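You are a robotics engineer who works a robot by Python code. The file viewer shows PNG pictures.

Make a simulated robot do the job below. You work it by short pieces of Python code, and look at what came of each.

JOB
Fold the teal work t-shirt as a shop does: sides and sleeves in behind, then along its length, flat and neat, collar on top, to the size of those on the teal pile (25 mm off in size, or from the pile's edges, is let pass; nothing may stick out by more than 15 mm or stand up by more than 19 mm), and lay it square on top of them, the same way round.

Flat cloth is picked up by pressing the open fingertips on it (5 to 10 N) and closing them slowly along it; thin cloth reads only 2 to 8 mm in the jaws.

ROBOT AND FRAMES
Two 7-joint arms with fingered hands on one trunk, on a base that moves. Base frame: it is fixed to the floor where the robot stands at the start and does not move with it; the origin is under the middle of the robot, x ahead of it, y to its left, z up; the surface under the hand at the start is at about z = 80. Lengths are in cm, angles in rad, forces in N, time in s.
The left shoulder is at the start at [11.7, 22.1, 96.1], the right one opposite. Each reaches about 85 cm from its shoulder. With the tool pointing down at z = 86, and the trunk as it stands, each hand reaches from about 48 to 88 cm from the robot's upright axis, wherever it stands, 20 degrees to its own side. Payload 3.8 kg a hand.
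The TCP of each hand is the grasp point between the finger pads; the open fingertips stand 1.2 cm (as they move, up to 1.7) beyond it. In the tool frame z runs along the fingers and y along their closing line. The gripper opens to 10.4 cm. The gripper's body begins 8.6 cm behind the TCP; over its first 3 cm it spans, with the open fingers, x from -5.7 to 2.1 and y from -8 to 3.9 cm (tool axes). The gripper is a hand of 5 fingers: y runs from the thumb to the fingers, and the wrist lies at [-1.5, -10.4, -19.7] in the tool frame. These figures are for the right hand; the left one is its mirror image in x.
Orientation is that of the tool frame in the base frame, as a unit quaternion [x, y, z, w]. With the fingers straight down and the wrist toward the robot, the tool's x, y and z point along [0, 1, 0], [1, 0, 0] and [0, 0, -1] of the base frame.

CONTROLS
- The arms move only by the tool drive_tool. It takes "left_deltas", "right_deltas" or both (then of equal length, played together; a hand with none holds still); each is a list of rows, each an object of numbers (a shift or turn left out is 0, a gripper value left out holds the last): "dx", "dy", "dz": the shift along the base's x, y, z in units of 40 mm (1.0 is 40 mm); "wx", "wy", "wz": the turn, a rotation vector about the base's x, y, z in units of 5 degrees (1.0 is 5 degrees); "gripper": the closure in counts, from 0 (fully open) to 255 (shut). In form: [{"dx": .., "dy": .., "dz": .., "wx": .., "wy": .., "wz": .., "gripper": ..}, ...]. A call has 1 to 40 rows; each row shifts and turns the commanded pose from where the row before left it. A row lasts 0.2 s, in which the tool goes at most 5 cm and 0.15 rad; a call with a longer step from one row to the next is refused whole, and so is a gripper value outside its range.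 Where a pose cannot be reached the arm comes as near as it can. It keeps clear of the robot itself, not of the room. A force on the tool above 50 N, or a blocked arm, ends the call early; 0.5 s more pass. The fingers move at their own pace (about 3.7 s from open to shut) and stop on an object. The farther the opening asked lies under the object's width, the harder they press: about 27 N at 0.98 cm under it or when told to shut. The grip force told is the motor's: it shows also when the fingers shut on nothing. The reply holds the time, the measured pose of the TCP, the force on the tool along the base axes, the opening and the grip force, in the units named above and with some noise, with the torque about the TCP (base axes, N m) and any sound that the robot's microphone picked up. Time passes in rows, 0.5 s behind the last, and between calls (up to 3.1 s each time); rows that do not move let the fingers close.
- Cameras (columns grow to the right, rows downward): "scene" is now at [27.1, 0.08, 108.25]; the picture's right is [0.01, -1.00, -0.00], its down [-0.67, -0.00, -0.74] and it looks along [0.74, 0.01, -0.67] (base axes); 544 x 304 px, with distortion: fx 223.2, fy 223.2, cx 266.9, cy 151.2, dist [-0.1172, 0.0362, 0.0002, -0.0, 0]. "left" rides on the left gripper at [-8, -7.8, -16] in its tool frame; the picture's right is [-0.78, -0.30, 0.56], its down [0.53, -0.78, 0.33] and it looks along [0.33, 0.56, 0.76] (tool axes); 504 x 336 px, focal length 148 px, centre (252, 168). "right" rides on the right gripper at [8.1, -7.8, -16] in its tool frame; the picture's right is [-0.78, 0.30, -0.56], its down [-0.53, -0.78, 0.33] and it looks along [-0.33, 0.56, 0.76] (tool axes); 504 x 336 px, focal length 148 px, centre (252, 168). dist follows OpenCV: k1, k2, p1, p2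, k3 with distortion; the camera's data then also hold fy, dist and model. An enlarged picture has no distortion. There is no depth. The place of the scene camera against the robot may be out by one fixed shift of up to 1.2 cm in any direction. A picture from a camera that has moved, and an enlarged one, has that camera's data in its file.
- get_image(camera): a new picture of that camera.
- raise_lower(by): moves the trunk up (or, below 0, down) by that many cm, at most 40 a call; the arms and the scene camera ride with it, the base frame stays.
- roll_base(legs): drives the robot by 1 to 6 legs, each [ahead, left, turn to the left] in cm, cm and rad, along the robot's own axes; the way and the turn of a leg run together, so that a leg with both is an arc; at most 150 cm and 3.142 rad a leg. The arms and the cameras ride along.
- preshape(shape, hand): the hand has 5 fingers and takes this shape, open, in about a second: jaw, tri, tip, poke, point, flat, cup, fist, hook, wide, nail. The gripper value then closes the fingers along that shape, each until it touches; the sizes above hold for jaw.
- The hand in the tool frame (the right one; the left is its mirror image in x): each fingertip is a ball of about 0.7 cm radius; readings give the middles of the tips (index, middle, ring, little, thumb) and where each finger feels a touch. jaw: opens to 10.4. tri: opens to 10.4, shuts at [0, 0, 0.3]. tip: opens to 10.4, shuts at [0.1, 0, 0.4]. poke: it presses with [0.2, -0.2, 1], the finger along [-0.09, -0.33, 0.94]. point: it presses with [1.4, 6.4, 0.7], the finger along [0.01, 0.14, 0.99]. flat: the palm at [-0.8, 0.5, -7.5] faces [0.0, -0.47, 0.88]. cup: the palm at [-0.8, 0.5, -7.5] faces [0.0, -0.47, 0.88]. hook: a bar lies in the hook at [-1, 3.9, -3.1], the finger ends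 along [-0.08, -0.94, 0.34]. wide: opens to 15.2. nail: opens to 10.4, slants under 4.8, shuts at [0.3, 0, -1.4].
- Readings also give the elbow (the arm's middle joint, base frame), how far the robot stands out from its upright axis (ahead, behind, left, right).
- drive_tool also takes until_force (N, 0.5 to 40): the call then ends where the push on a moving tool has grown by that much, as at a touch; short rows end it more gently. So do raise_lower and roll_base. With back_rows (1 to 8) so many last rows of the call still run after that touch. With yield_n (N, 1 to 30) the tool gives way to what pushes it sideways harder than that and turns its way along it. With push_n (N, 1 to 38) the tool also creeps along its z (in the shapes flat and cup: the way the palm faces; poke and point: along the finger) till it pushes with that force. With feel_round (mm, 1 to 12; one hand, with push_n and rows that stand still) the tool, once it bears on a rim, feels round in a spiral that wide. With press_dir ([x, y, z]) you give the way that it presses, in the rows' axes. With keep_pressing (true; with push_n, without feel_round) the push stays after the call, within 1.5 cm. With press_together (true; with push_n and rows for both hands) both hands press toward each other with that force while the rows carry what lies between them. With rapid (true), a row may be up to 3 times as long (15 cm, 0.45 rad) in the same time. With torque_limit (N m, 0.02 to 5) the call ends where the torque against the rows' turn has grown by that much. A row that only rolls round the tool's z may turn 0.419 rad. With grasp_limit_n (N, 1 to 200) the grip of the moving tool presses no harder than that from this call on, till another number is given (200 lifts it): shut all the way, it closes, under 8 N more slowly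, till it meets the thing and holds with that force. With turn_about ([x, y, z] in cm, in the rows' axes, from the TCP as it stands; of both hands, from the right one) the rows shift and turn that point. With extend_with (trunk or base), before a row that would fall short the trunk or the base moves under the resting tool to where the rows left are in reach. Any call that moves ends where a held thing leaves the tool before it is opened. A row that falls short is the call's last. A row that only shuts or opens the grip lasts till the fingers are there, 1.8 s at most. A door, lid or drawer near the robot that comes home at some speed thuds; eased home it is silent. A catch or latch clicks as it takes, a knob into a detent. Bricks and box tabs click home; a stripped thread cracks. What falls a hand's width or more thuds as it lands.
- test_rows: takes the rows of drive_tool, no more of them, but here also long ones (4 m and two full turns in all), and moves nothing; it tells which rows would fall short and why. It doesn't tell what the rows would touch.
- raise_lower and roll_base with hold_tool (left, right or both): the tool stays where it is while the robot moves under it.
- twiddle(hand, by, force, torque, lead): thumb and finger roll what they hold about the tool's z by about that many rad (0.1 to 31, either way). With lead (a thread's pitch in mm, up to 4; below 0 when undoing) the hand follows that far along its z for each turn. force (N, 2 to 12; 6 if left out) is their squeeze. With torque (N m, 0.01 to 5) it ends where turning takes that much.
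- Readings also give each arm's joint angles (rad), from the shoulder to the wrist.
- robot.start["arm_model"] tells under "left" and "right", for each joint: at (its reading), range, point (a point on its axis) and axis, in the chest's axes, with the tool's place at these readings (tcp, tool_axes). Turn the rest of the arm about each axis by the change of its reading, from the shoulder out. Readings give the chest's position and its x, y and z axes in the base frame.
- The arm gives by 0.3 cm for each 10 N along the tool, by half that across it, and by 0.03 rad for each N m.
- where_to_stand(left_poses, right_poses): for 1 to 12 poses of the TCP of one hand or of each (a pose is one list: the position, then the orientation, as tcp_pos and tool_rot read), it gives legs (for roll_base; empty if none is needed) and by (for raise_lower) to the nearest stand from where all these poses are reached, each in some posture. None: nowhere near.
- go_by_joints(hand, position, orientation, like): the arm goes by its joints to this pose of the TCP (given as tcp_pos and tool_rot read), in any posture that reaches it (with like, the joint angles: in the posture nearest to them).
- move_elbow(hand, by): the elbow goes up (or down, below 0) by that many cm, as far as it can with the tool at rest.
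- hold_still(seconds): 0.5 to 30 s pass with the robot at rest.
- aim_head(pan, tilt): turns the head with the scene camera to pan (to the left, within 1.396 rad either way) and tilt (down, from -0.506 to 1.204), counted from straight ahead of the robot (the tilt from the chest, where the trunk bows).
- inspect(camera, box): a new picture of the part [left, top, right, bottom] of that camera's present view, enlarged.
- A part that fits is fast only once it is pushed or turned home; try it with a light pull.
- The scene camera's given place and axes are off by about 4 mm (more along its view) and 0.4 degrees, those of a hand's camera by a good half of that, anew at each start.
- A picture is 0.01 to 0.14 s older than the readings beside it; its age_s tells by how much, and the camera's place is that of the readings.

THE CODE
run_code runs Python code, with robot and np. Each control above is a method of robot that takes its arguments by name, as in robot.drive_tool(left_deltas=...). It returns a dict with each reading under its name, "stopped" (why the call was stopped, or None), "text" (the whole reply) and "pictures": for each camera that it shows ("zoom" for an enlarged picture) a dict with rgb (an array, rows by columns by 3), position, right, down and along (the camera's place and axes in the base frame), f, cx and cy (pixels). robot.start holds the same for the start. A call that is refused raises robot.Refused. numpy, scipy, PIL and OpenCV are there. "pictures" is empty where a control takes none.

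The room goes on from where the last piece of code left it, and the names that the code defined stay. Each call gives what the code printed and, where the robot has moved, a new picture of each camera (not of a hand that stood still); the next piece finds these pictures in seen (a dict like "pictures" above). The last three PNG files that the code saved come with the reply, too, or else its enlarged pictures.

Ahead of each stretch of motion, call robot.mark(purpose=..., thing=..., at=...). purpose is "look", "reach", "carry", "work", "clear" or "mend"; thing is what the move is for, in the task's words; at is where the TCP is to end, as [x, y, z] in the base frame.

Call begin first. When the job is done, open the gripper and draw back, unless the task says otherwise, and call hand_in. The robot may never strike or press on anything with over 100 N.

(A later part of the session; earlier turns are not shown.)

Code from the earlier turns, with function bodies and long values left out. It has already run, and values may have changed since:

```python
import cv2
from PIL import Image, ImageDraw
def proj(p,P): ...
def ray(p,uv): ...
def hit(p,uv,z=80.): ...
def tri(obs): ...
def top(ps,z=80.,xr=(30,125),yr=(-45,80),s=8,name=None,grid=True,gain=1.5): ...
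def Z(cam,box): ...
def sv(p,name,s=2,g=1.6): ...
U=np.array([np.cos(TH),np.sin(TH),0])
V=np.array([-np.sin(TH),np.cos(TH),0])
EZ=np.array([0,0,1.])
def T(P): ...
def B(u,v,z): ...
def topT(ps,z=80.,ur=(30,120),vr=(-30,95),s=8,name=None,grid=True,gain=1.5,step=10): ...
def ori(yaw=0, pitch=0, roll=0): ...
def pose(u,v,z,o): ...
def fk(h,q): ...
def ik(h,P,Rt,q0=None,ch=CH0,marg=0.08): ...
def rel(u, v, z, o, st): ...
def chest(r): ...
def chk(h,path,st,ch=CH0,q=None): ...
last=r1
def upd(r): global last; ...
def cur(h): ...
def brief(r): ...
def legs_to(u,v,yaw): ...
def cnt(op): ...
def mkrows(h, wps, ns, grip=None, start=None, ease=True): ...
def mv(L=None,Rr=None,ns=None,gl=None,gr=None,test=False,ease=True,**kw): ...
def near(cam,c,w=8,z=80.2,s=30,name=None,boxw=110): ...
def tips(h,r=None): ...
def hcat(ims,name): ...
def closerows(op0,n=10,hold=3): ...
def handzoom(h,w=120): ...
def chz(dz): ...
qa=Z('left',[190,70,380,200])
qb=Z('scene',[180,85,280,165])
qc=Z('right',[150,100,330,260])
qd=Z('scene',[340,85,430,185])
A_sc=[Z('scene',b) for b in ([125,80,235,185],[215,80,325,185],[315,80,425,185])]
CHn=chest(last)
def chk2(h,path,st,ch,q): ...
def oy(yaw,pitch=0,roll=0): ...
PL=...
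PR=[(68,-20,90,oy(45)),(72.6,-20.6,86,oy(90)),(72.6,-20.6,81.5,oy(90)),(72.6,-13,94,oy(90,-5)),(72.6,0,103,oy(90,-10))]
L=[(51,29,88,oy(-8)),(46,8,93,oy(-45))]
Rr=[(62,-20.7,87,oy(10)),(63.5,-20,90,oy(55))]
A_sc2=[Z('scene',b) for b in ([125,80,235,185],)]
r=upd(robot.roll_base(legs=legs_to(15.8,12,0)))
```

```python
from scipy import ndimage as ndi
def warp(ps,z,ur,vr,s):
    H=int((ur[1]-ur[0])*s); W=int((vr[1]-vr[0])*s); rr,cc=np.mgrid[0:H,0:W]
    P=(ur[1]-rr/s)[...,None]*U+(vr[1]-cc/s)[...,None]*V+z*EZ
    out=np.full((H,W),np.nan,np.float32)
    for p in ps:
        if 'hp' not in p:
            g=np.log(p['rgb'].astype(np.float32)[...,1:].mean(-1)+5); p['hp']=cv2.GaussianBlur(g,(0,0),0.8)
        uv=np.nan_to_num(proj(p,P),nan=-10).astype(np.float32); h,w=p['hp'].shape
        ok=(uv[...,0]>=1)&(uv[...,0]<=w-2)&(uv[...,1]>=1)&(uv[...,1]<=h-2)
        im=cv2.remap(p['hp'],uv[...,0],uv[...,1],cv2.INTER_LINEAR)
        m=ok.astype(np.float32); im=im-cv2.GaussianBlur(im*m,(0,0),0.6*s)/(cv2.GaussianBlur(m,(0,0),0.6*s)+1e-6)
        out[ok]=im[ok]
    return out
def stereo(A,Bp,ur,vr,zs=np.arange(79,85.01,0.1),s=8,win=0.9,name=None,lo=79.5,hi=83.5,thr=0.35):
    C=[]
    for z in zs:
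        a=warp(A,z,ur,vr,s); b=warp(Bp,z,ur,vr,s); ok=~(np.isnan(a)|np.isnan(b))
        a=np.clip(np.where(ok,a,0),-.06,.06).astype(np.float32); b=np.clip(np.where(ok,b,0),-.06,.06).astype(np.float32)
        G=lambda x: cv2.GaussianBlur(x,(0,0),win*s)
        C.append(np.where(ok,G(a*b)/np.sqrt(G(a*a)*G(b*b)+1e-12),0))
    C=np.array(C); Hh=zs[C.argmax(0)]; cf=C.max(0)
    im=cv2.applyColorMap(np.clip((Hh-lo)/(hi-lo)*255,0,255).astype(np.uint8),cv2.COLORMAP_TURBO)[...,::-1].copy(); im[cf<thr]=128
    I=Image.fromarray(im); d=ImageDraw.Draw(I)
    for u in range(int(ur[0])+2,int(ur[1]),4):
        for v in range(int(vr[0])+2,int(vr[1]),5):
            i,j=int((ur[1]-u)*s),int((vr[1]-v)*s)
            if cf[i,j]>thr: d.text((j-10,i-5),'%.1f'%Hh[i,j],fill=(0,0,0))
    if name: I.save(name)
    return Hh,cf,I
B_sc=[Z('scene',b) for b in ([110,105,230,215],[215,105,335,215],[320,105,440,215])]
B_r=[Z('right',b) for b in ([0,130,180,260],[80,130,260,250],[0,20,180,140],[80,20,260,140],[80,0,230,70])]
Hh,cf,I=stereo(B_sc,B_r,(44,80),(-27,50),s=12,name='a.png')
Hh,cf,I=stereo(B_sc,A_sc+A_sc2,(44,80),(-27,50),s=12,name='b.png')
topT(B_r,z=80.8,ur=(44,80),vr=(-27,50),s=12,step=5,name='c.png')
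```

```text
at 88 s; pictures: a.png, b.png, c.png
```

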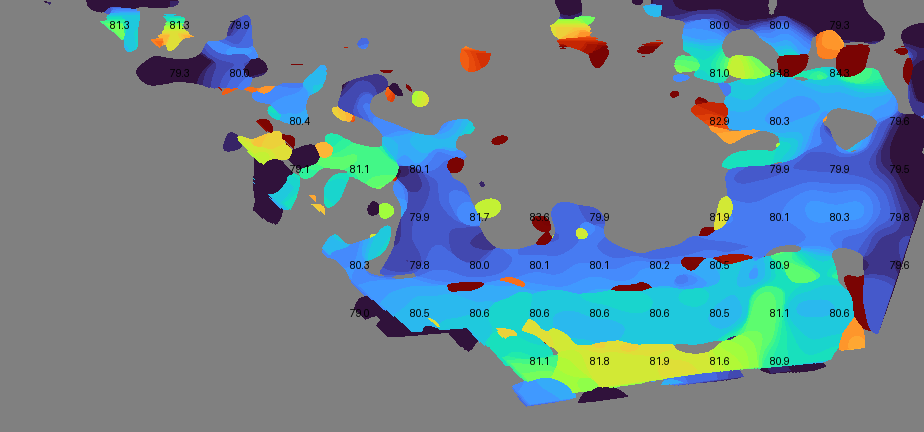

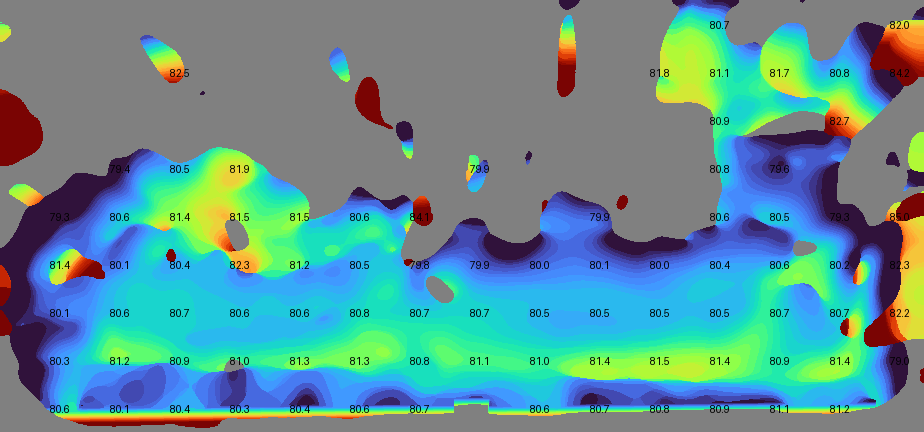

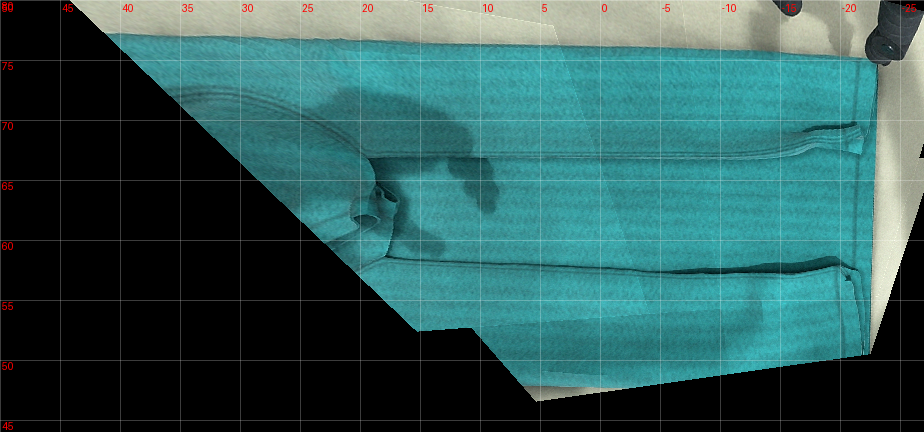

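```python
r=mv([(50.6,-19.2,85,oy(-90,2.5))],[(72.3,-19.9,85,oy(90,2.5))],[11])
ql,Il=near('left',(51,-20),z=80.6); qr,Ir=near('right',(72,-20),z=80.6)
hcat([Il,Ir],'b.png'); hcat([ql,qr],'c.png'); print(tips('left'),tips('right'))
C_sc=[Z('scene',b) for b in ([110,105,230,215],[215,105,335,215])]
topT(C_sc,z=80.6,ur=(44,82),vr=(-5,58),s=14,step=2,name='a.png')
```

```text
t 90.7 stopped None stand [16.28 11.86] 0.3
  left [ 50.75 -19.3   84.94] z [-0.   -0.04 -1.  ] y [ 0.   -1.    0.04] F [0.1, 0.1, 0.0] open 3.85 grip 0.0 elb [ 47.81  24.61 104.29]
  right [ 72.43 -19.96  84.95] z [-0.    0.04 -1.  ] y [-0.    1.    0.04] F [-0.5, 0.1, 0.0] open 4.06 grip 0.3 elb [ 41.09 -30.17 103.8 ]
  | left joints allow a turn about the tool's z of: [0.524, -1.047]
  | right joints allow a turn about the tool's z of: [4.363, -0.873]
[[ 50.16 -21.95  84.72]
 [ 51.78 -22.03  84.69]
 [ 53.58 -22.1   84.99]
 [ 54.94 -22.18  86.24]
 [ 50.68 -16.53  84.48]] [[ 71.8  -17.33  84.66]
 [ 73.54 -17.32  84.62]
 [ 75.16 -17.22  85.11]
 [ 76.63 -16.93  86.27]
 [ 72.44 -22.74  84.62]]
at 91 s; pictures: scene, right, left, b.png, c.png, a.png
```

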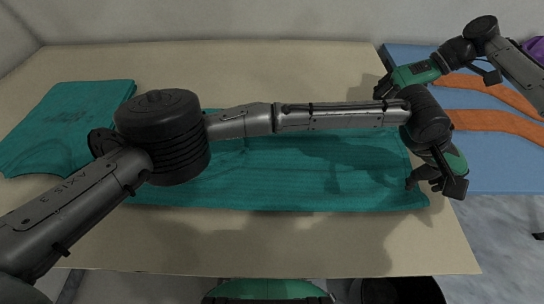

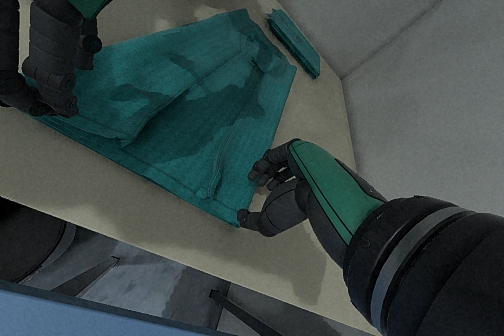

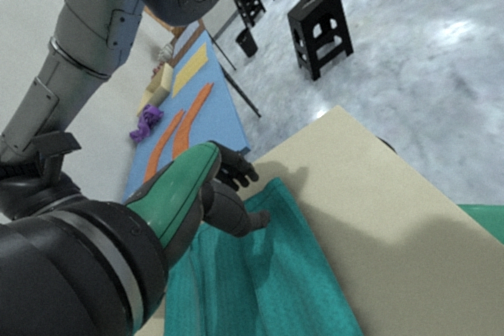

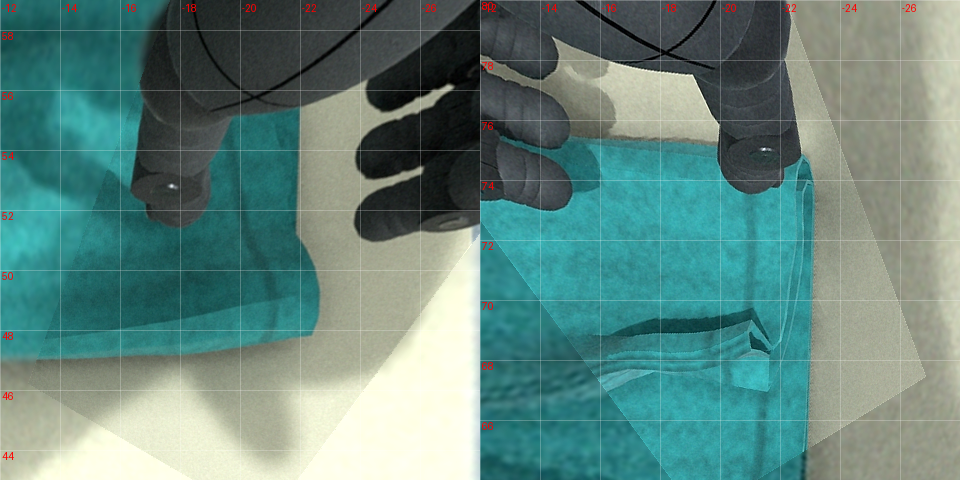

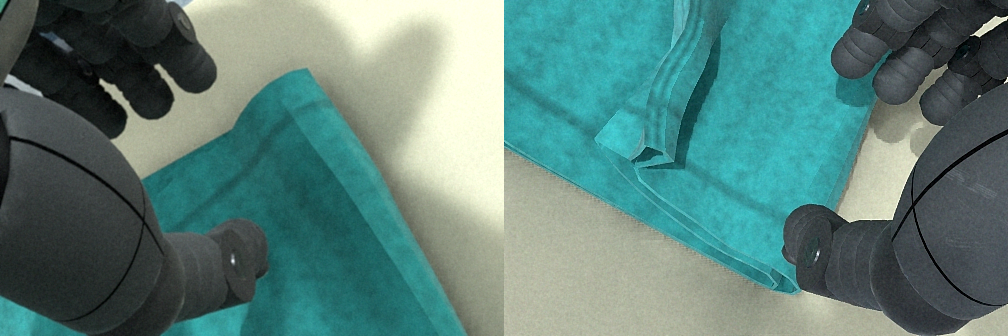

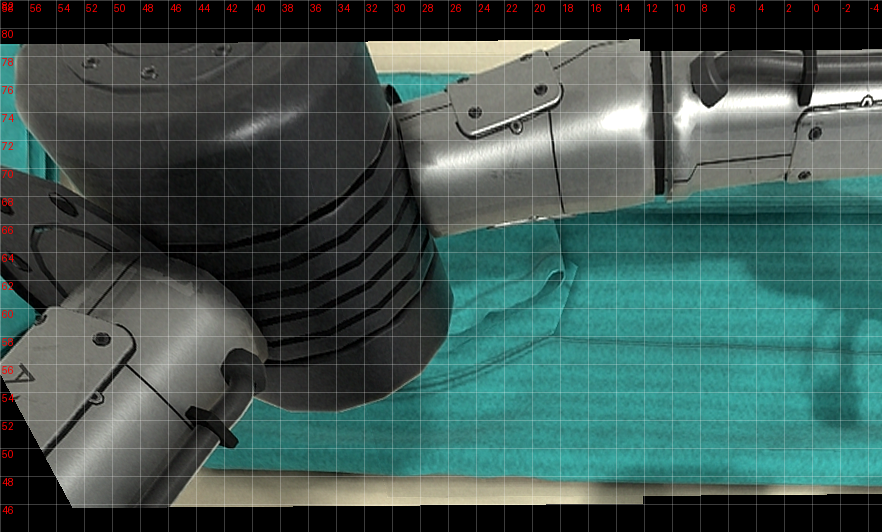

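```python
robot.mark(purpose='work',thing='teal work t-shirt (pinch hem corners)',at=list(B(50.1,-18.4,81.6)))
r=mv([(50.1,-18.4,81.9,oy(-90,2.5))],[(72.6,-19.45,81.75,oy(90,2.5))],[5],until_force=3)
r=upd(robot.drive_tool(left_deltas=[{'dx':0}]*6,right_deltas=[{'dx':0}]*6,push_n=7)); brief(r); print(tips('left'),tips('right'))
cr=closerows(4,10,3)
r=upd(robot.drive_tool(left_deltas=cr,right_deltas=cr,push_n=8)); brief(r); print(tips('left'),tips('right'))
hcat([handzoom('left',160),handzoom('right',160)],'a.png')
```

```text
t 92.7 stopped None stand [16.28 11.86] 0.3
  left [ 50.1  -18.37  81.91] z [ 0.   -0.04 -1.  ] y [-0.   -1.    0.04] F [0.3, 0.1, 0.3] open 3.85 grip 0.1 elb [ 47.59  25.48 102.71]
  right [ 72.57 -19.47  81.67] z [-0.    0.04 -1.  ] y [-0.    1.    0.04] F [-0.3, 0.1, 1.0] open 4.0 grip 0.1 elb [ 41.2  -29.41 102.59]
  | left joints allow a turn about the tool's z of: [0.698, -1.222]
  | right joints allow a turn about the tool's z of: [4.363, -0.698]
t 94.9 stopped None stand [16.28 11.86] 0.3
  left [ 50.06 -18.4   81.42] z [ 0.   -0.04 -1.  ] y [-0.   -1.    0.04] F [0.6, 0.2, 6.6] open 4.11 grip 0.1 elb [ 47.49  25.46 102.51]
  right [ 72.61 -19.44  81.35] z [ 0.    0.04 -1.  ] y [0.   1.   0.04] F [-0.8, -0.4, 6.0] open 3.77 grip 1.5 elb [ 41.18 -29.34 102.5 ]
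  | left_mean force: [0.54, 0.09, 4.79]
  | right_mean force: [-0.52, -0.11, 4.21]
  | left joints allow a turn about the tool's z of: [0.524, -1.222]
  | right joints allow a turn about the tool's z of: [4.363, -0.698]
[[ 49.37 -21.18  81.11]
 [ 51.09 -21.12  81.14]
 [ 52.88 -21.2   81.49]
 [ 54.23 -21.3   82.74]
 [ 50.14 -15.66  80.94]] [[ 72.06 -17.18  81.12]
 [ 73.73 -16.85  81.17]
 [ 75.37 -17.33  81.42]
 [ 76.82 -17.14  82.65]
 [ 72.6  -21.77  81.12]]
t 100.0 stopped stopped in row 13 (right hand): the held thing left the tool; the commanded pose is now the measured one stand [16.28 11.86] 0.3
  left [ 49.92 -18.5   81.43] z [ 0.   -0.05 -1.  ] y [-0.   -1.    0.05] F [0.0, 0.9, 2.9] open 0.68 grip 27.1 elb [ 47.45  25.57 102.3 ]
  right [ 72.72 -19.3   81.24] z [ 0.    0.04 -1.  ] y [0.   1.   0.04] F [-0.7, -1.0, 8.1] open 0.0 grip 0.0 elb [ 41.36 -29.19 102.4 ]
  | left_mean force: [0.11, -0.05, 7.58]
  | right_mean force: [-0.52, 0.42, 6.94]
  | left joints allow a turn about the tool's z of: [0.524, -1.222]
  | right joints allow a turn about the tool's z of: [4.363, -0.524]
  | stopped in row 13 (right hand): the held thing left the tool; the commanded pose is now the measured one
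[[ 49.49 -19.59  81.05]
 [ 51.02 -19.39  81.18]
 [ 52.79 -19.21  81.38]
 [ 54.22 -19.2   82.76]
 [ 49.76 -17.97  81.2 ]] [[ 72.02 -18.84  80.75]
 [ 73.95 -18.92  80.9 ]
 [ 75.45 -19.32  81.21]
 [ 77.05 -19.11  82.43]
 [ 72.93 -18.25  81.54]]
at 102 s; pictures: scene, right, left, a.png
```

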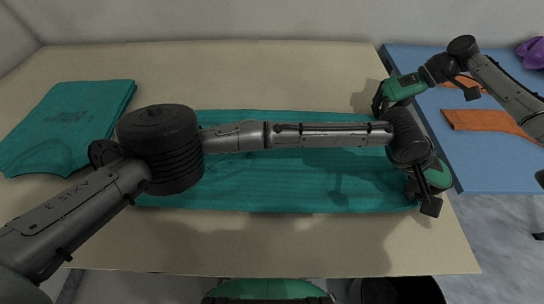

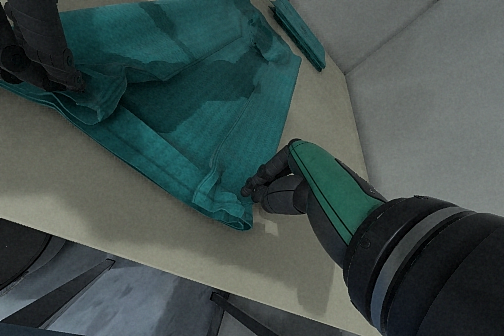

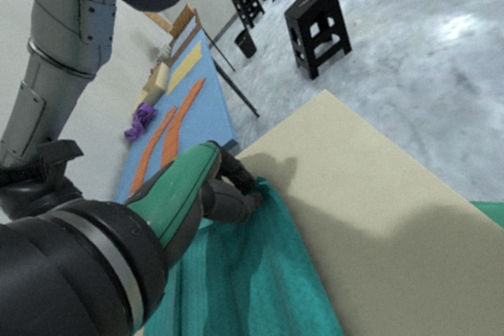

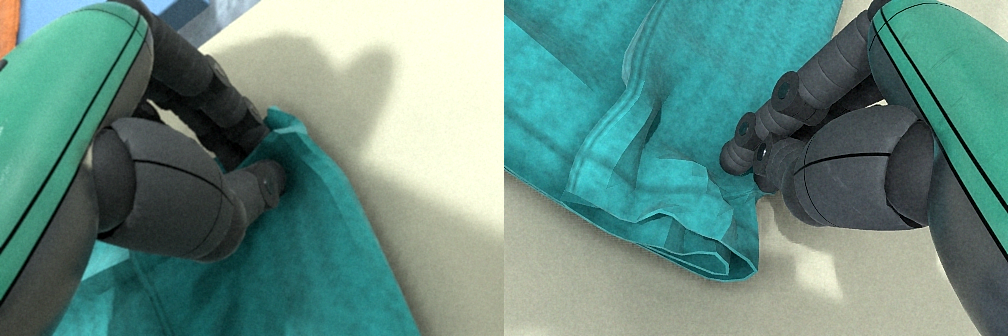

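```python
qr,Ir=near('right',(70,-19),z=80.6,w=10,s=30,boxw=150)
qs=Z('scene',[350,85,460,215])
hcat([Ir,qr],'a.png'); sv(qs,'b.png')
sv(Z('right',[0,40,200,170]),'c.png',g=2.2)
```

```text
at 107 s; pictures: a.png, b.png, c.png
```

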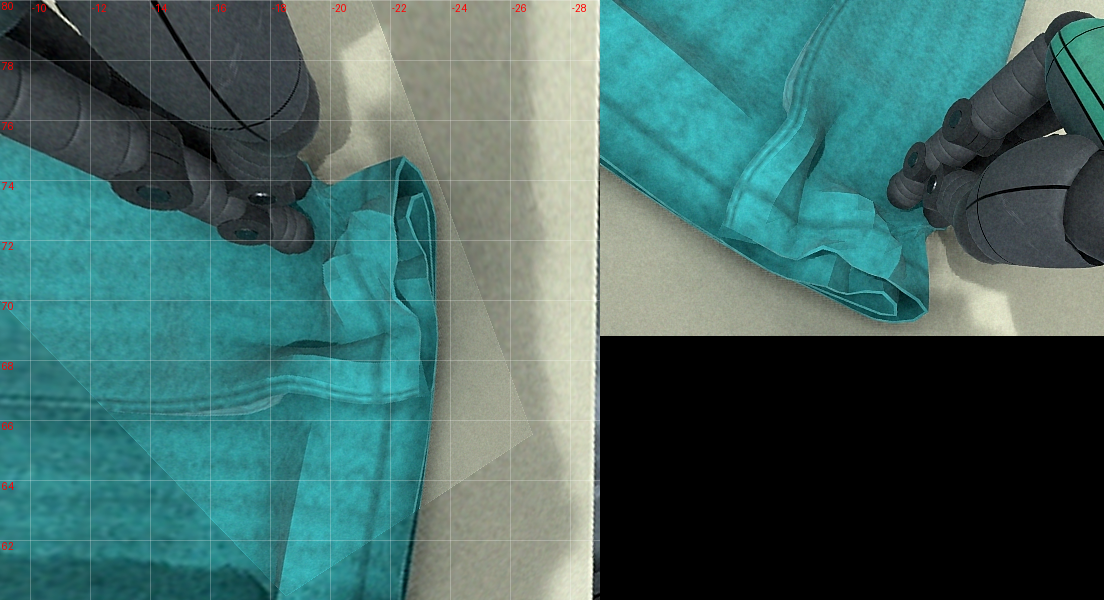

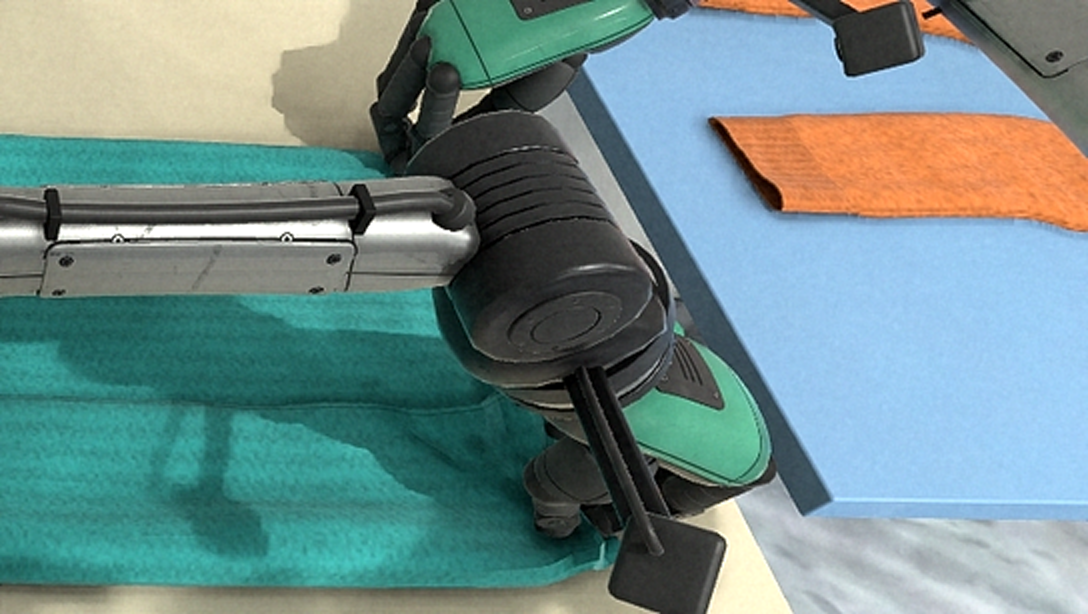

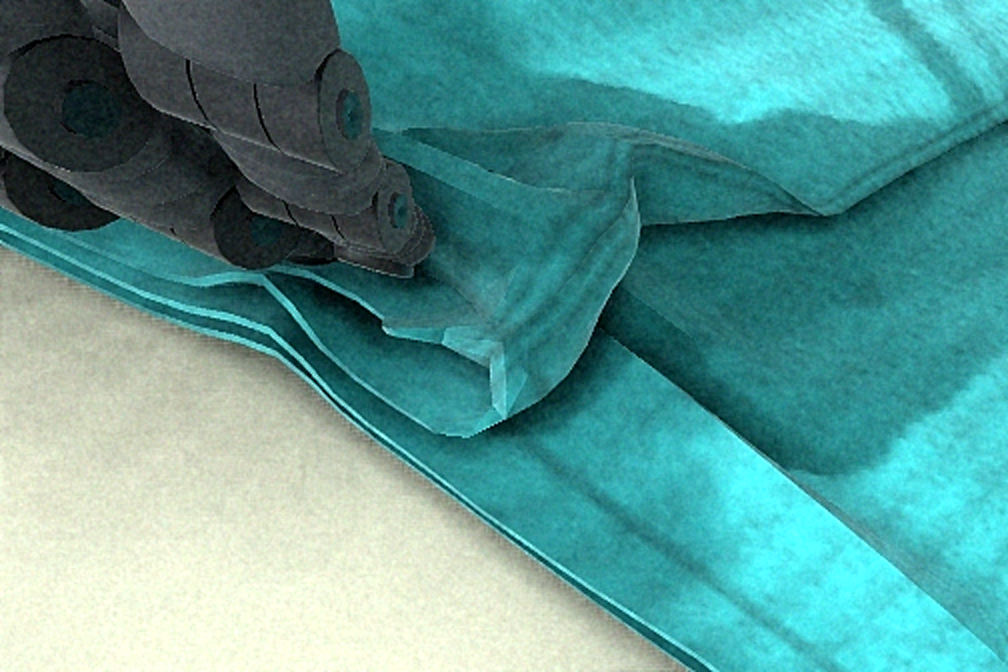

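```python
robot.mark(purpose='mend',thing='teal work t-shirt (far hem corner, grip anew)',at=list(B(72.2,-18.8,81.4)))
r=mv(None,[(72.6,-19.2,83.6,oy(90,2.5)),(72.2,-18.8,84.6,oy(90,2.5))],[3,8],gr=lambda i: cnt(5.5) if i>=1 else cnt(0.6))
qr,Ir=near('right',(70,-19),z=80.6,w=10,s=30,boxw=150)
hcat([Ir,qr],'a.png'); print(tips('right'))
```

```text
t 109.7 stopped None stand [16.28 11.86] 0.3
  left [ 49.96 -18.5   81.42] z [ 0.   -0.05 -1.  ] y [-0.01 -1.    0.05] F [-0.9, 0.8, 4.1] open 0.55 grip 26.9 elb [ 47.45  25.57 102.3 ]
  right [ 72.16 -18.83  84.22] z [ 0.    0.04 -1.  ] y [0.   1.   0.04] F [-0.4, 0.1, -0.3] open 5.46 grip 0.1 elb [ 40.68 -30.18 103.11]
  | right joints allow a turn about the tool's z of: [4.363, -0.873]
[[ 71.63 -15.45  83.95]
 [ 73.29 -15.31  83.94]
 [ 74.96 -15.39  84.41]
 [ 76.44 -15.2   85.58]
 [ 72.17 -22.34  83.78]]
at 110 s; pictures: scene, right, a.png
```

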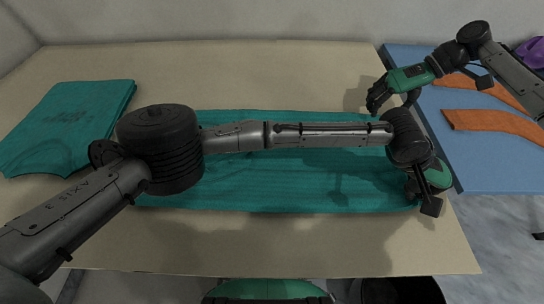

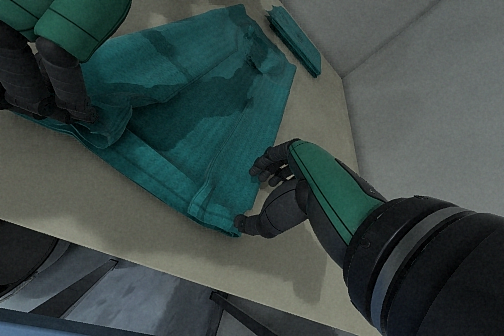

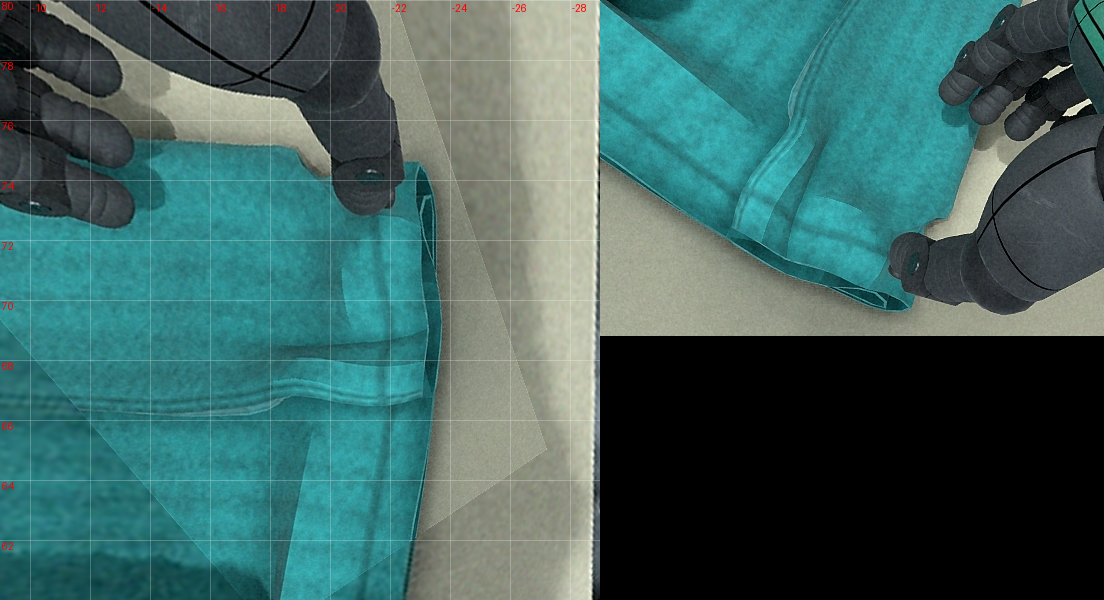

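```python
r=mv(None,[(72.0,-18.8,81.8,oy(90,3.5))],[4],until_force=3)
r=upd(robot.drive_tool(right_deltas=[{'dx':0}]*5,push_n=7)); brief(r); print(tips('right'))
cr=closerows(5.5,13,3)
r=upd(robot.drive_tool(right_deltas=cr,push_n=7,grasp_limit_n=16)); brief(r); print(tips('right'))
hcat([handzoom('left',160),handzoom('right',160)],'a.png')
```

```text
t 111.2 stopped None stand [16.28 11.86] 0.3
  left [ 49.95 -18.5   81.42] z [ 0.   -0.05 -1.  ] y [-0.01 -1.    0.05] F [-0.6, 0.9, 4.3] open 0.55 grip 26.8 elb [ 47.45  25.57 102.3 ]
  right [ 72.02 -18.77  81.77] z [-0.    0.06 -1.  ] y [-0.01  1.    0.06] F [-0.5, 0.2, 0.0] open 5.46 grip 0.1 elb [ 40.67 -29.74 102.19]
  | right joints allow a turn about the tool's z of: [4.363, -0.873]
t 112.4 stopped None stand [16.28 11.86] 0.3
  left [ 49.93 -18.48  81.42] z [ 0.   -0.05 -1.  ] y [-0.01 -1.    0.05] F [-0.3, 0.5, 3.9] open 0.52 grip 27.1 elb [ 47.45  25.57 102.3 ]
  right [ 72.01 -18.79  81.46] z [-0.    0.06 -1.  ] y [-0.    1.    0.06] F [-1.2, -0.2, 7.5] open 5.51 grip 0.1 elb [ 40.79 -29.5  102.11]
  | left_mean force: [-0.55, 0.59, 4.07]
  | right_mean force: [-0.71, -0.07, 4.53]
  | right joints allow a turn about the tool's z of: [4.363, -0.698]
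[[ 71.44 -15.41  81.24]
 [ 73.1  -15.25  81.22]
 [ 74.78 -15.32  81.68]
 [ 76.26 -15.14  82.84]
 [ 72.04 -22.29  80.97]]
t 118.8 stopped None stand [16.28 11.86] 0.3
  left [ 49.93 -18.48  81.43] z [ 0.   -0.05 -1.  ] y [-0.   -1.    0.05] F [-0.4, 0.1, 3.8] open 0.52 grip 26.5 elb [ 47.45  25.57 102.3 ]
  right [ 72.08 -18.59  81.2 ] z [-0.    0.07 -1.  ] y [-0.01  1.    0.07] F [-0.2, 0.8, 8.1] open 1.22 grip 15.7 elb [ 40.89 -29.38 101.9 ]
  | left_mean force: [-0.42, 0.28, 3.92]
  | right_mean force: [-0.41, 0.94, 6.55]
  | right joints allow a turn about the tool's z of: [4.538, -0.698]
[[ 71.46 -17.16  80.87]
 [ 73.18 -17.16  81.02]
 [ 74.81 -17.44  81.21]
 [ 76.3  -17.51  82.4 ]
 [ 72.   -19.16  81.14]]
at 119 s; pictures: scene, right, a.png
```

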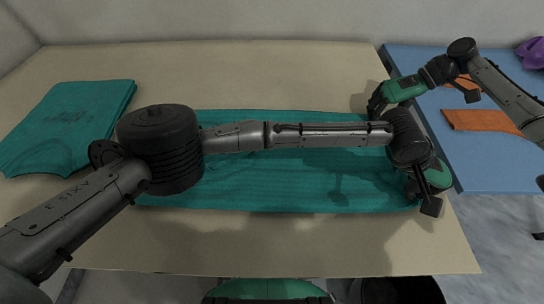

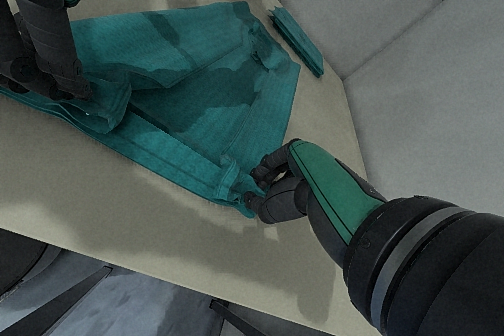

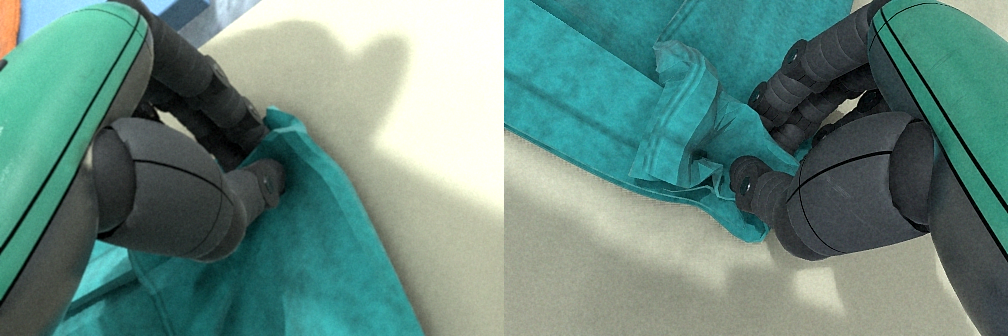

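```python
robot.mark(purpose='work',thing='teal work t-shirt (fold hem up to the shoulders)',at=list(B(50.7,39,85)))
r=mv([(49.95,-18.3,83.5,oy(-90,3)),(50.0,-16.5,89,oy(-90,4))],[(72.1,-18.4,83.4,oy(90,2)),(72.1,-16.2,88.8,oy(90,-2))],[5,6])
qa=Z('right',[0,40,300,260]); qb=Z('left',[150,120,400,300]); qs=Z('scene',[320,85,470,225])
sv(qa,'a.png',g=2); sv(qb,'b.png'); sv(qs,'c.png')
```

```text
t 121.7 stopped None stand [16.28 11.86] 0.3
  left [ 50.14 -16.44  88.84] z [-0.   -0.07 -1.  ] y [ 0.01 -1.    0.07] F [0.3, 0.1, -0.2] open 0.49 grip 27.1 elb [ 49.6   28.13 106.5 ]
  right [ 72.03 -16.35  88.32] z [ 0.   -0.04 -1.  ] y [-0.    1.   -0.04] F [-0.7, 0.4, -0.6] open 0.86 grip 16.4 elb [ 41.11 -30.26 104.1 ]
  | left joints allow a turn about the tool's z of: [0.873, -1.396]
  | right joints allow a turn about the tool's z of: [4.189, -1.571]
at 122 s; pictures: scene, right, left, a.png, b.png, c.png
```

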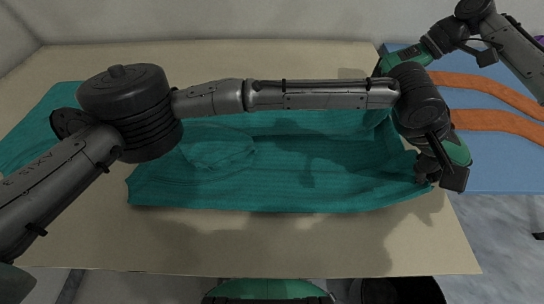

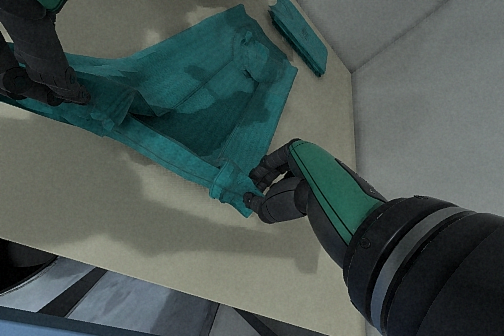

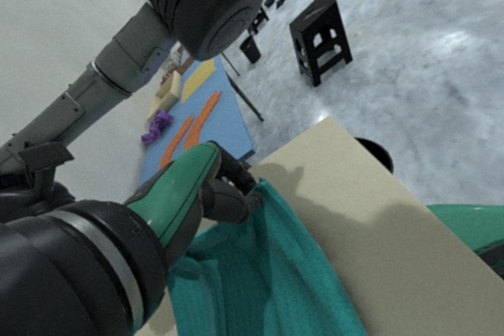

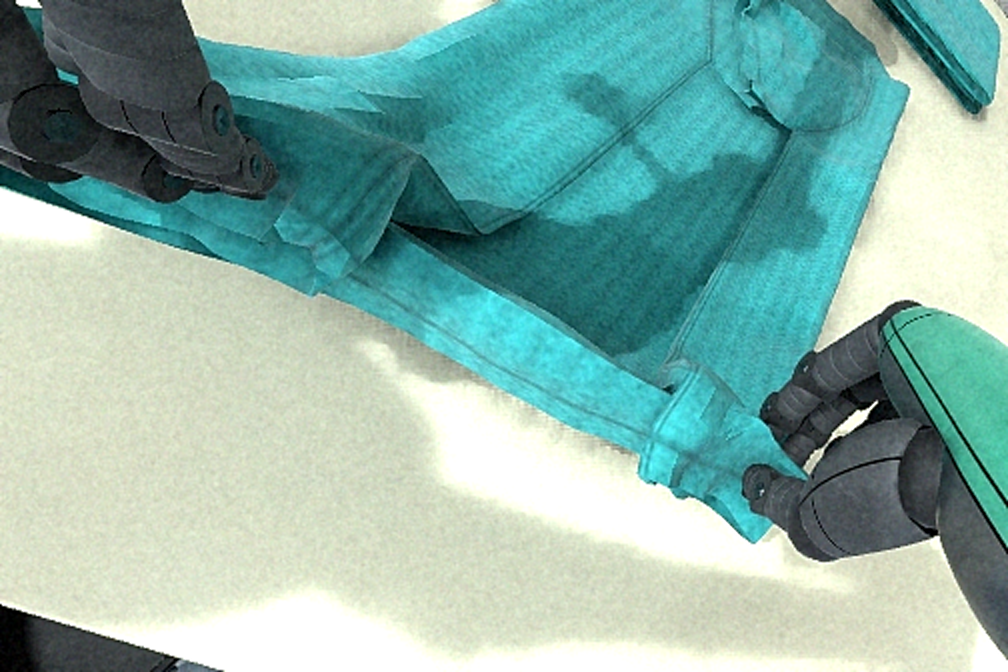

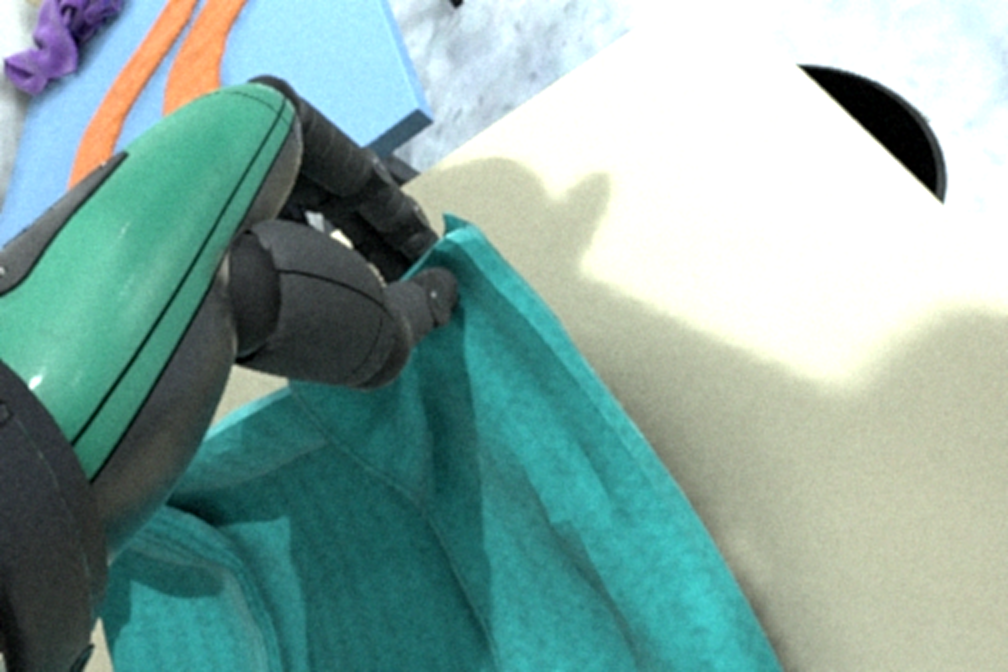

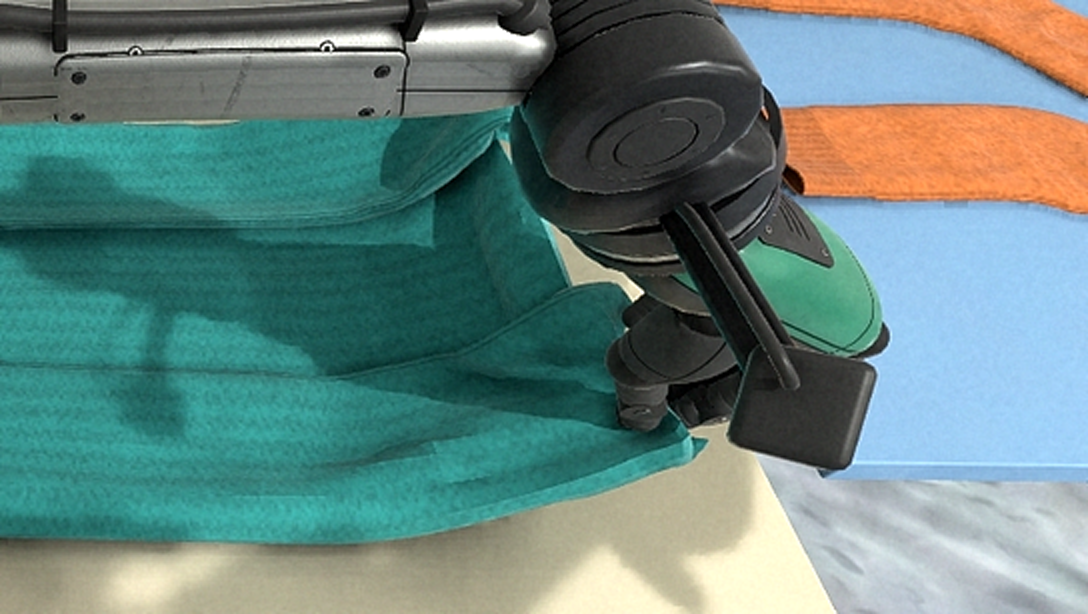

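```python
L=[(50.2,-10,97,oy(-90,7)),(50.4,-1,102.5,oy(-90,10))]; Rr=[(72.3,-10,96.5,oy(90,-7)),(72.5,-1,102,oy(90,-10))]
mv(L,Rr,[6,7],test=True)
r=mv(L,Rr,[6,7])
qs=Z('scene',[100,60,440,240]); sv(qs,'a.png')
qa=Z('right',[0,0,330,260]); sv(qa,'b.png',g=2)
```

```text
every row is in reach
left fingertips at the last pose, as now bent (base frame): [[48.2, -14.2, 102.3], [49.5, -14.3, 102.4], [51.2, -14.2, 102.6], [52.7, -14.5, 103.8], [48.7, -12.7, 102.4]]
right fingertips at the last pose, as now bent (base frame): [[69.8, -16.9, 101.4], [71.5, -17.3, 101.4], [72.9, -18.1, 101.9], [74.5, -18.2, 103.0], [69.9, -18.8, 102.0]]
t 125.0 stopped None stand [16.28 11.86] 0.3
  left [ 50.33  -1.02 102.48] z [ 0.   -0.17 -0.98] y [-0.   -0.98  0.17] F [0.1, -0.1, -0.3] open 0.49 grip 26.8 elb [ 49.07  44.08 110.59]
  right [ 72.49  -0.99 101.93] z [-0.01 -0.18 -0.98] y [ 0.    0.98 -0.18] F [-0.9, 0.2, -0.2] open 0.83 grip 16.4 elb [ 48.1  -22.68 109.72]
  | left joints allow a turn about the tool's z of: [2.967, -3.316]
  | right joints allow a turn about the tool's z of: [3.665, -0.698]
at 125 s; pictures: scene, right, left, a.png, b.png
```

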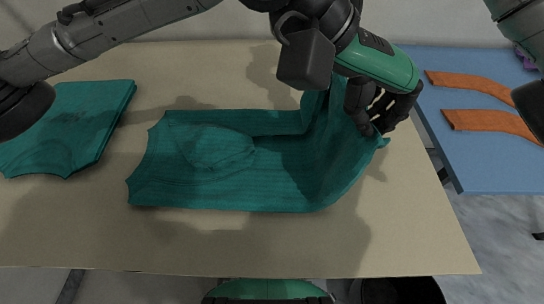

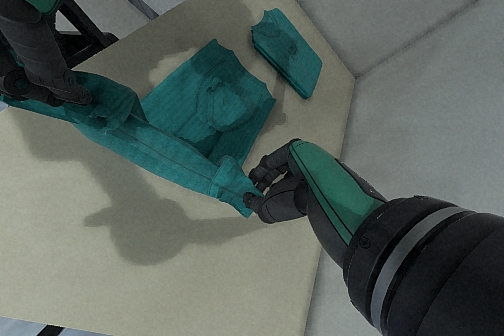

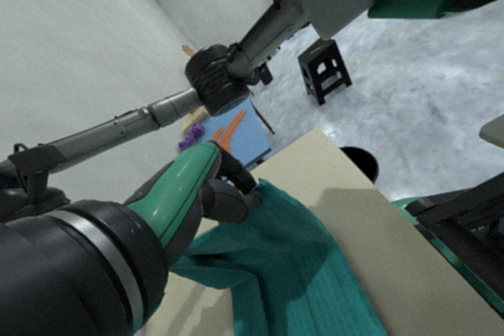

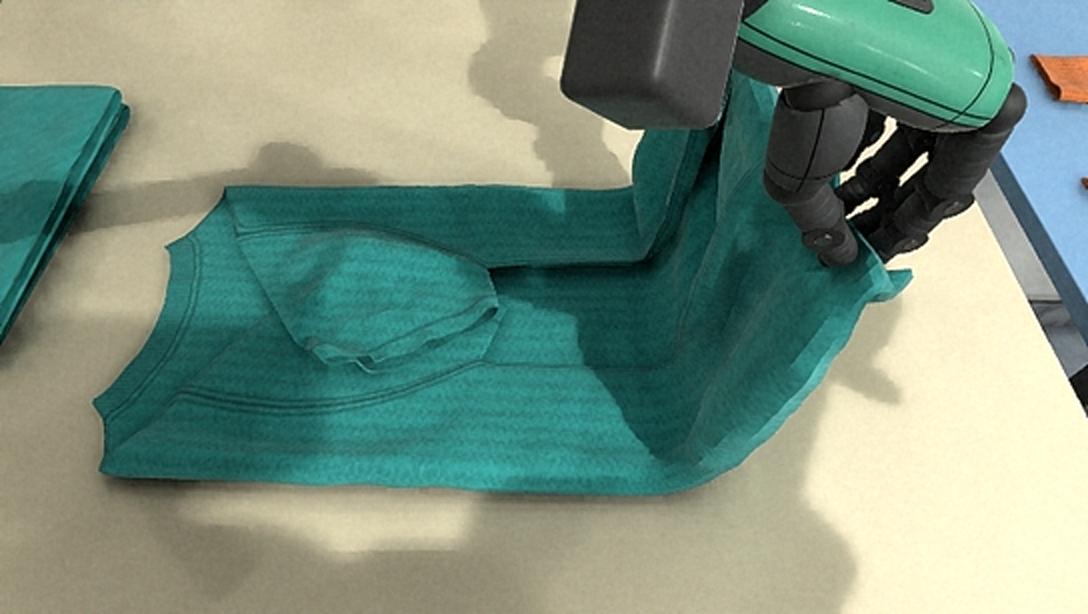

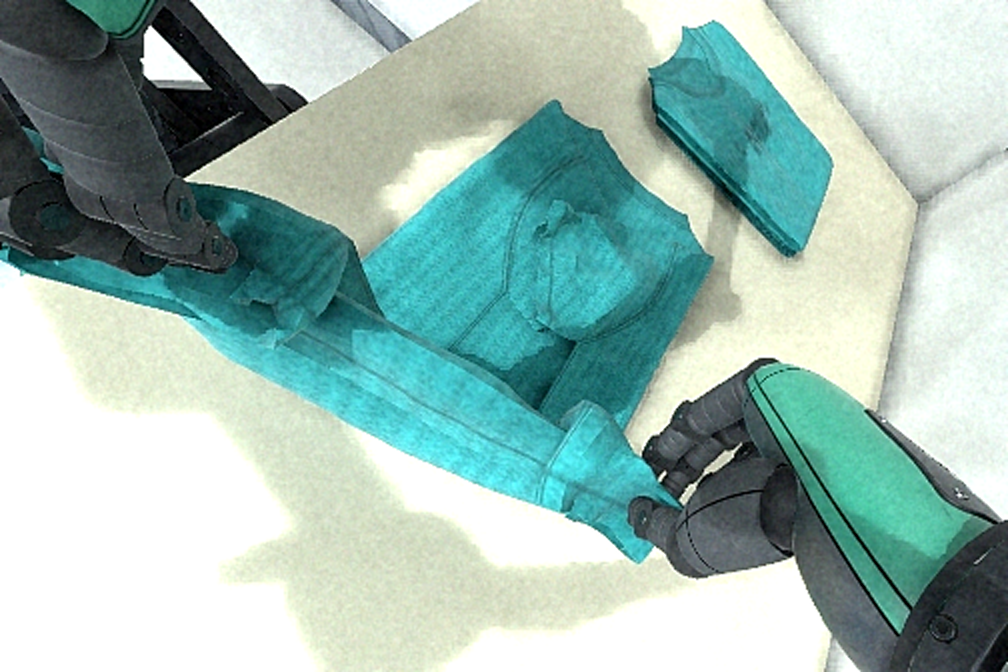

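```python
D_sc=[Z('scene',b) for b in ([115,100,225,215],[205,100,315,215])]
topT(D_sc,z=80.6,ur=(44,82),vr=(-5,58),s=16,step=2,name='a.png')
r=upd(robot.roll_base(legs=legs_to(16.6,33.5,0))); brief(r)
qs=Z('scene',[150,60,500,250]); sv(qs,'b.png')
```

```text
t 127.8 stopped None stand [16.4 33.5] 0.1
  left [ 50.54  19.91 102.45] z [ 0.   -0.17 -0.98] y [-0.01 -0.98  0.17] F [-0.1, -0.2, -0.4] open 0.49 grip 26.8 elb [ 49.51  65.07 110.61]
  right [ 72.63  19.88 101.94] z [-0.01 -0.18 -0.98] y [ 0.01  0.98 -0.18] F [-0.8, 0.3, -0.5] open 0.83 grip 15.8 elb [ 48.08  -1.68 109.69]
at 128 s; pictures: scene, right, left, a.png, b.png
```

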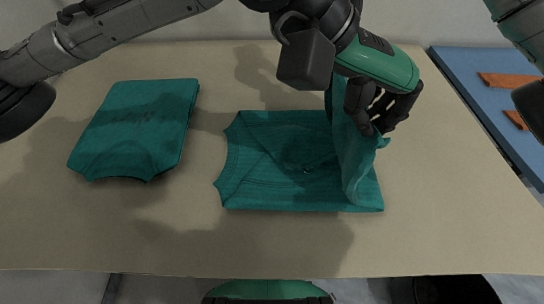

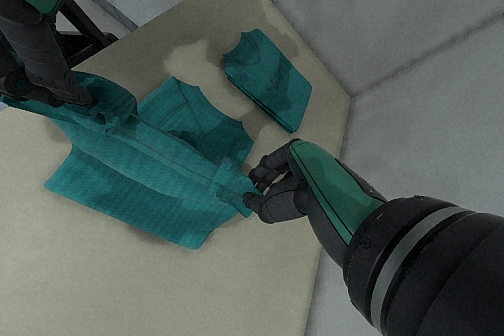

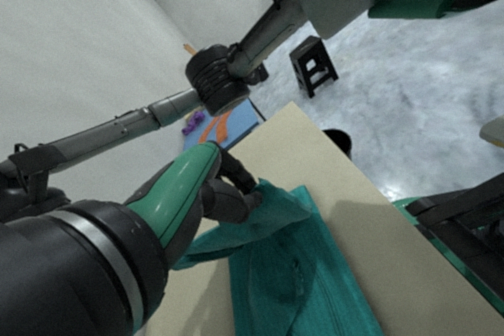

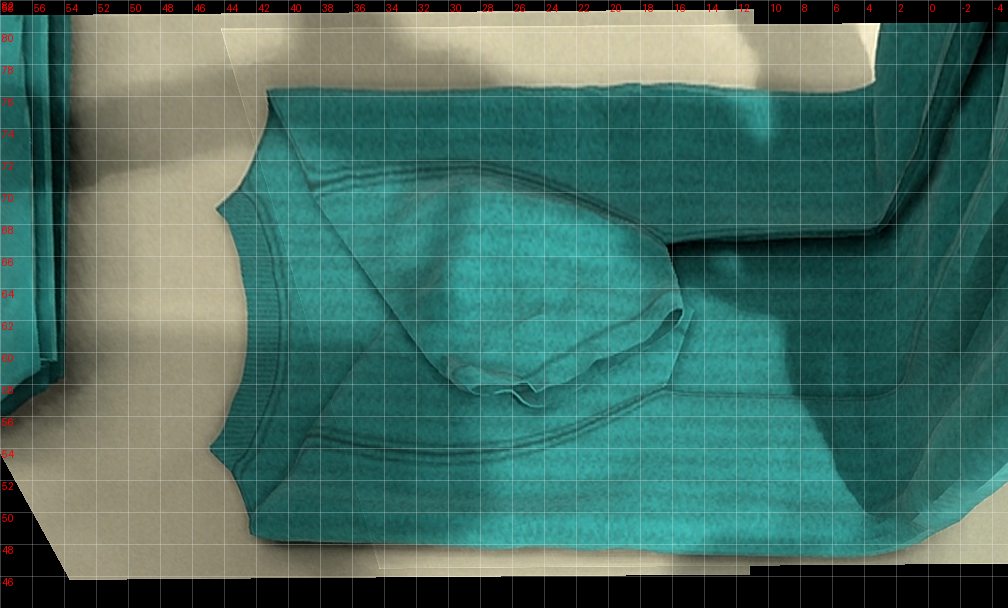

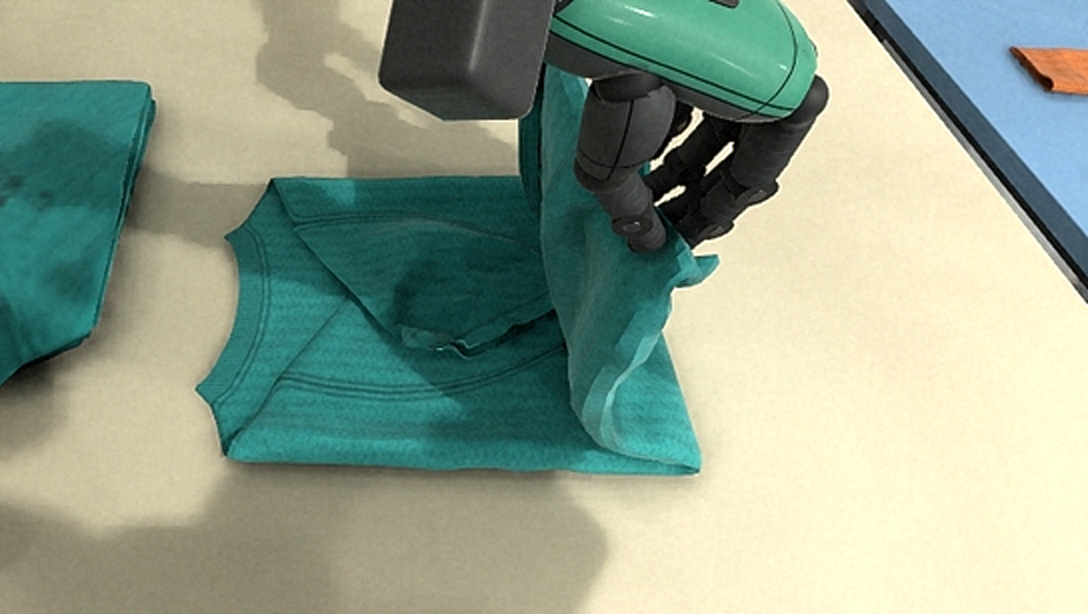

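```python
L=[(50.7,27,98.5,oy(-90,20)),(50.9,31.5,91.5,oy(-90,30)),(51,33,87,oy(-90,38))]
Rr=[(72.8,26,98,oy(90,-20)),(73.0,30,91.3,oy(90,-30)),(73.1,31.5,87,oy(90,-38))]
mv(L,Rr,[6,6,5],test=True)
r=mv(L,Rr,[6,6,5])
qs=Z('scene',[190,70,420,230]); sv(qs,'a.png')
topT([qs],z=81,ur=(42,84),vr=(-2,58),s=16,step=2,name='b.png')
```

```text
every row is in reach
left fingertips at the last pose, as now bent (base frame): [[57.0, 18.8, 87.5], [58.3, 18.7, 87.4], [60.0, 18.9, 87.3], [61.6, 19.1, 88.4], [57.4, 20.1, 86.8]]
right fingertips at the last pose, as now bent (base frame): [[78.1, 14.1, 85.9], [79.7, 13.6, 86.0], [81.3, 13.2, 86.5], [82.9, 13.6, 87.4], [78.3, 12.7, 87.3]]
t 131.6 stopped None stand [16.4 33.5] 0.1
  left [51.04 33.05 86.94] z [ 0.   -0.61 -0.79] y [ 0.   -0.79  0.61] F [-0.1, -0.1, 0.1] open 0.47 grip 26.5 elb [32.22 79.27 99.38]
  right [73.13 31.53 87.03] z [-0.   -0.61 -0.79] y [ 0.    0.79 -0.61] F [-1.1, 0.6, 0.0] open 0.68 grip 16.5 elb [ 50.84  12.68 107.8 ]
  | left joints allow a turn about the tool's z of: [2.793, -0.349]
  | right joints allow a turn about the tool's z of: [2.443, -0.349]
at 132 s; pictures: scene, right, left, a.png, b.png
```

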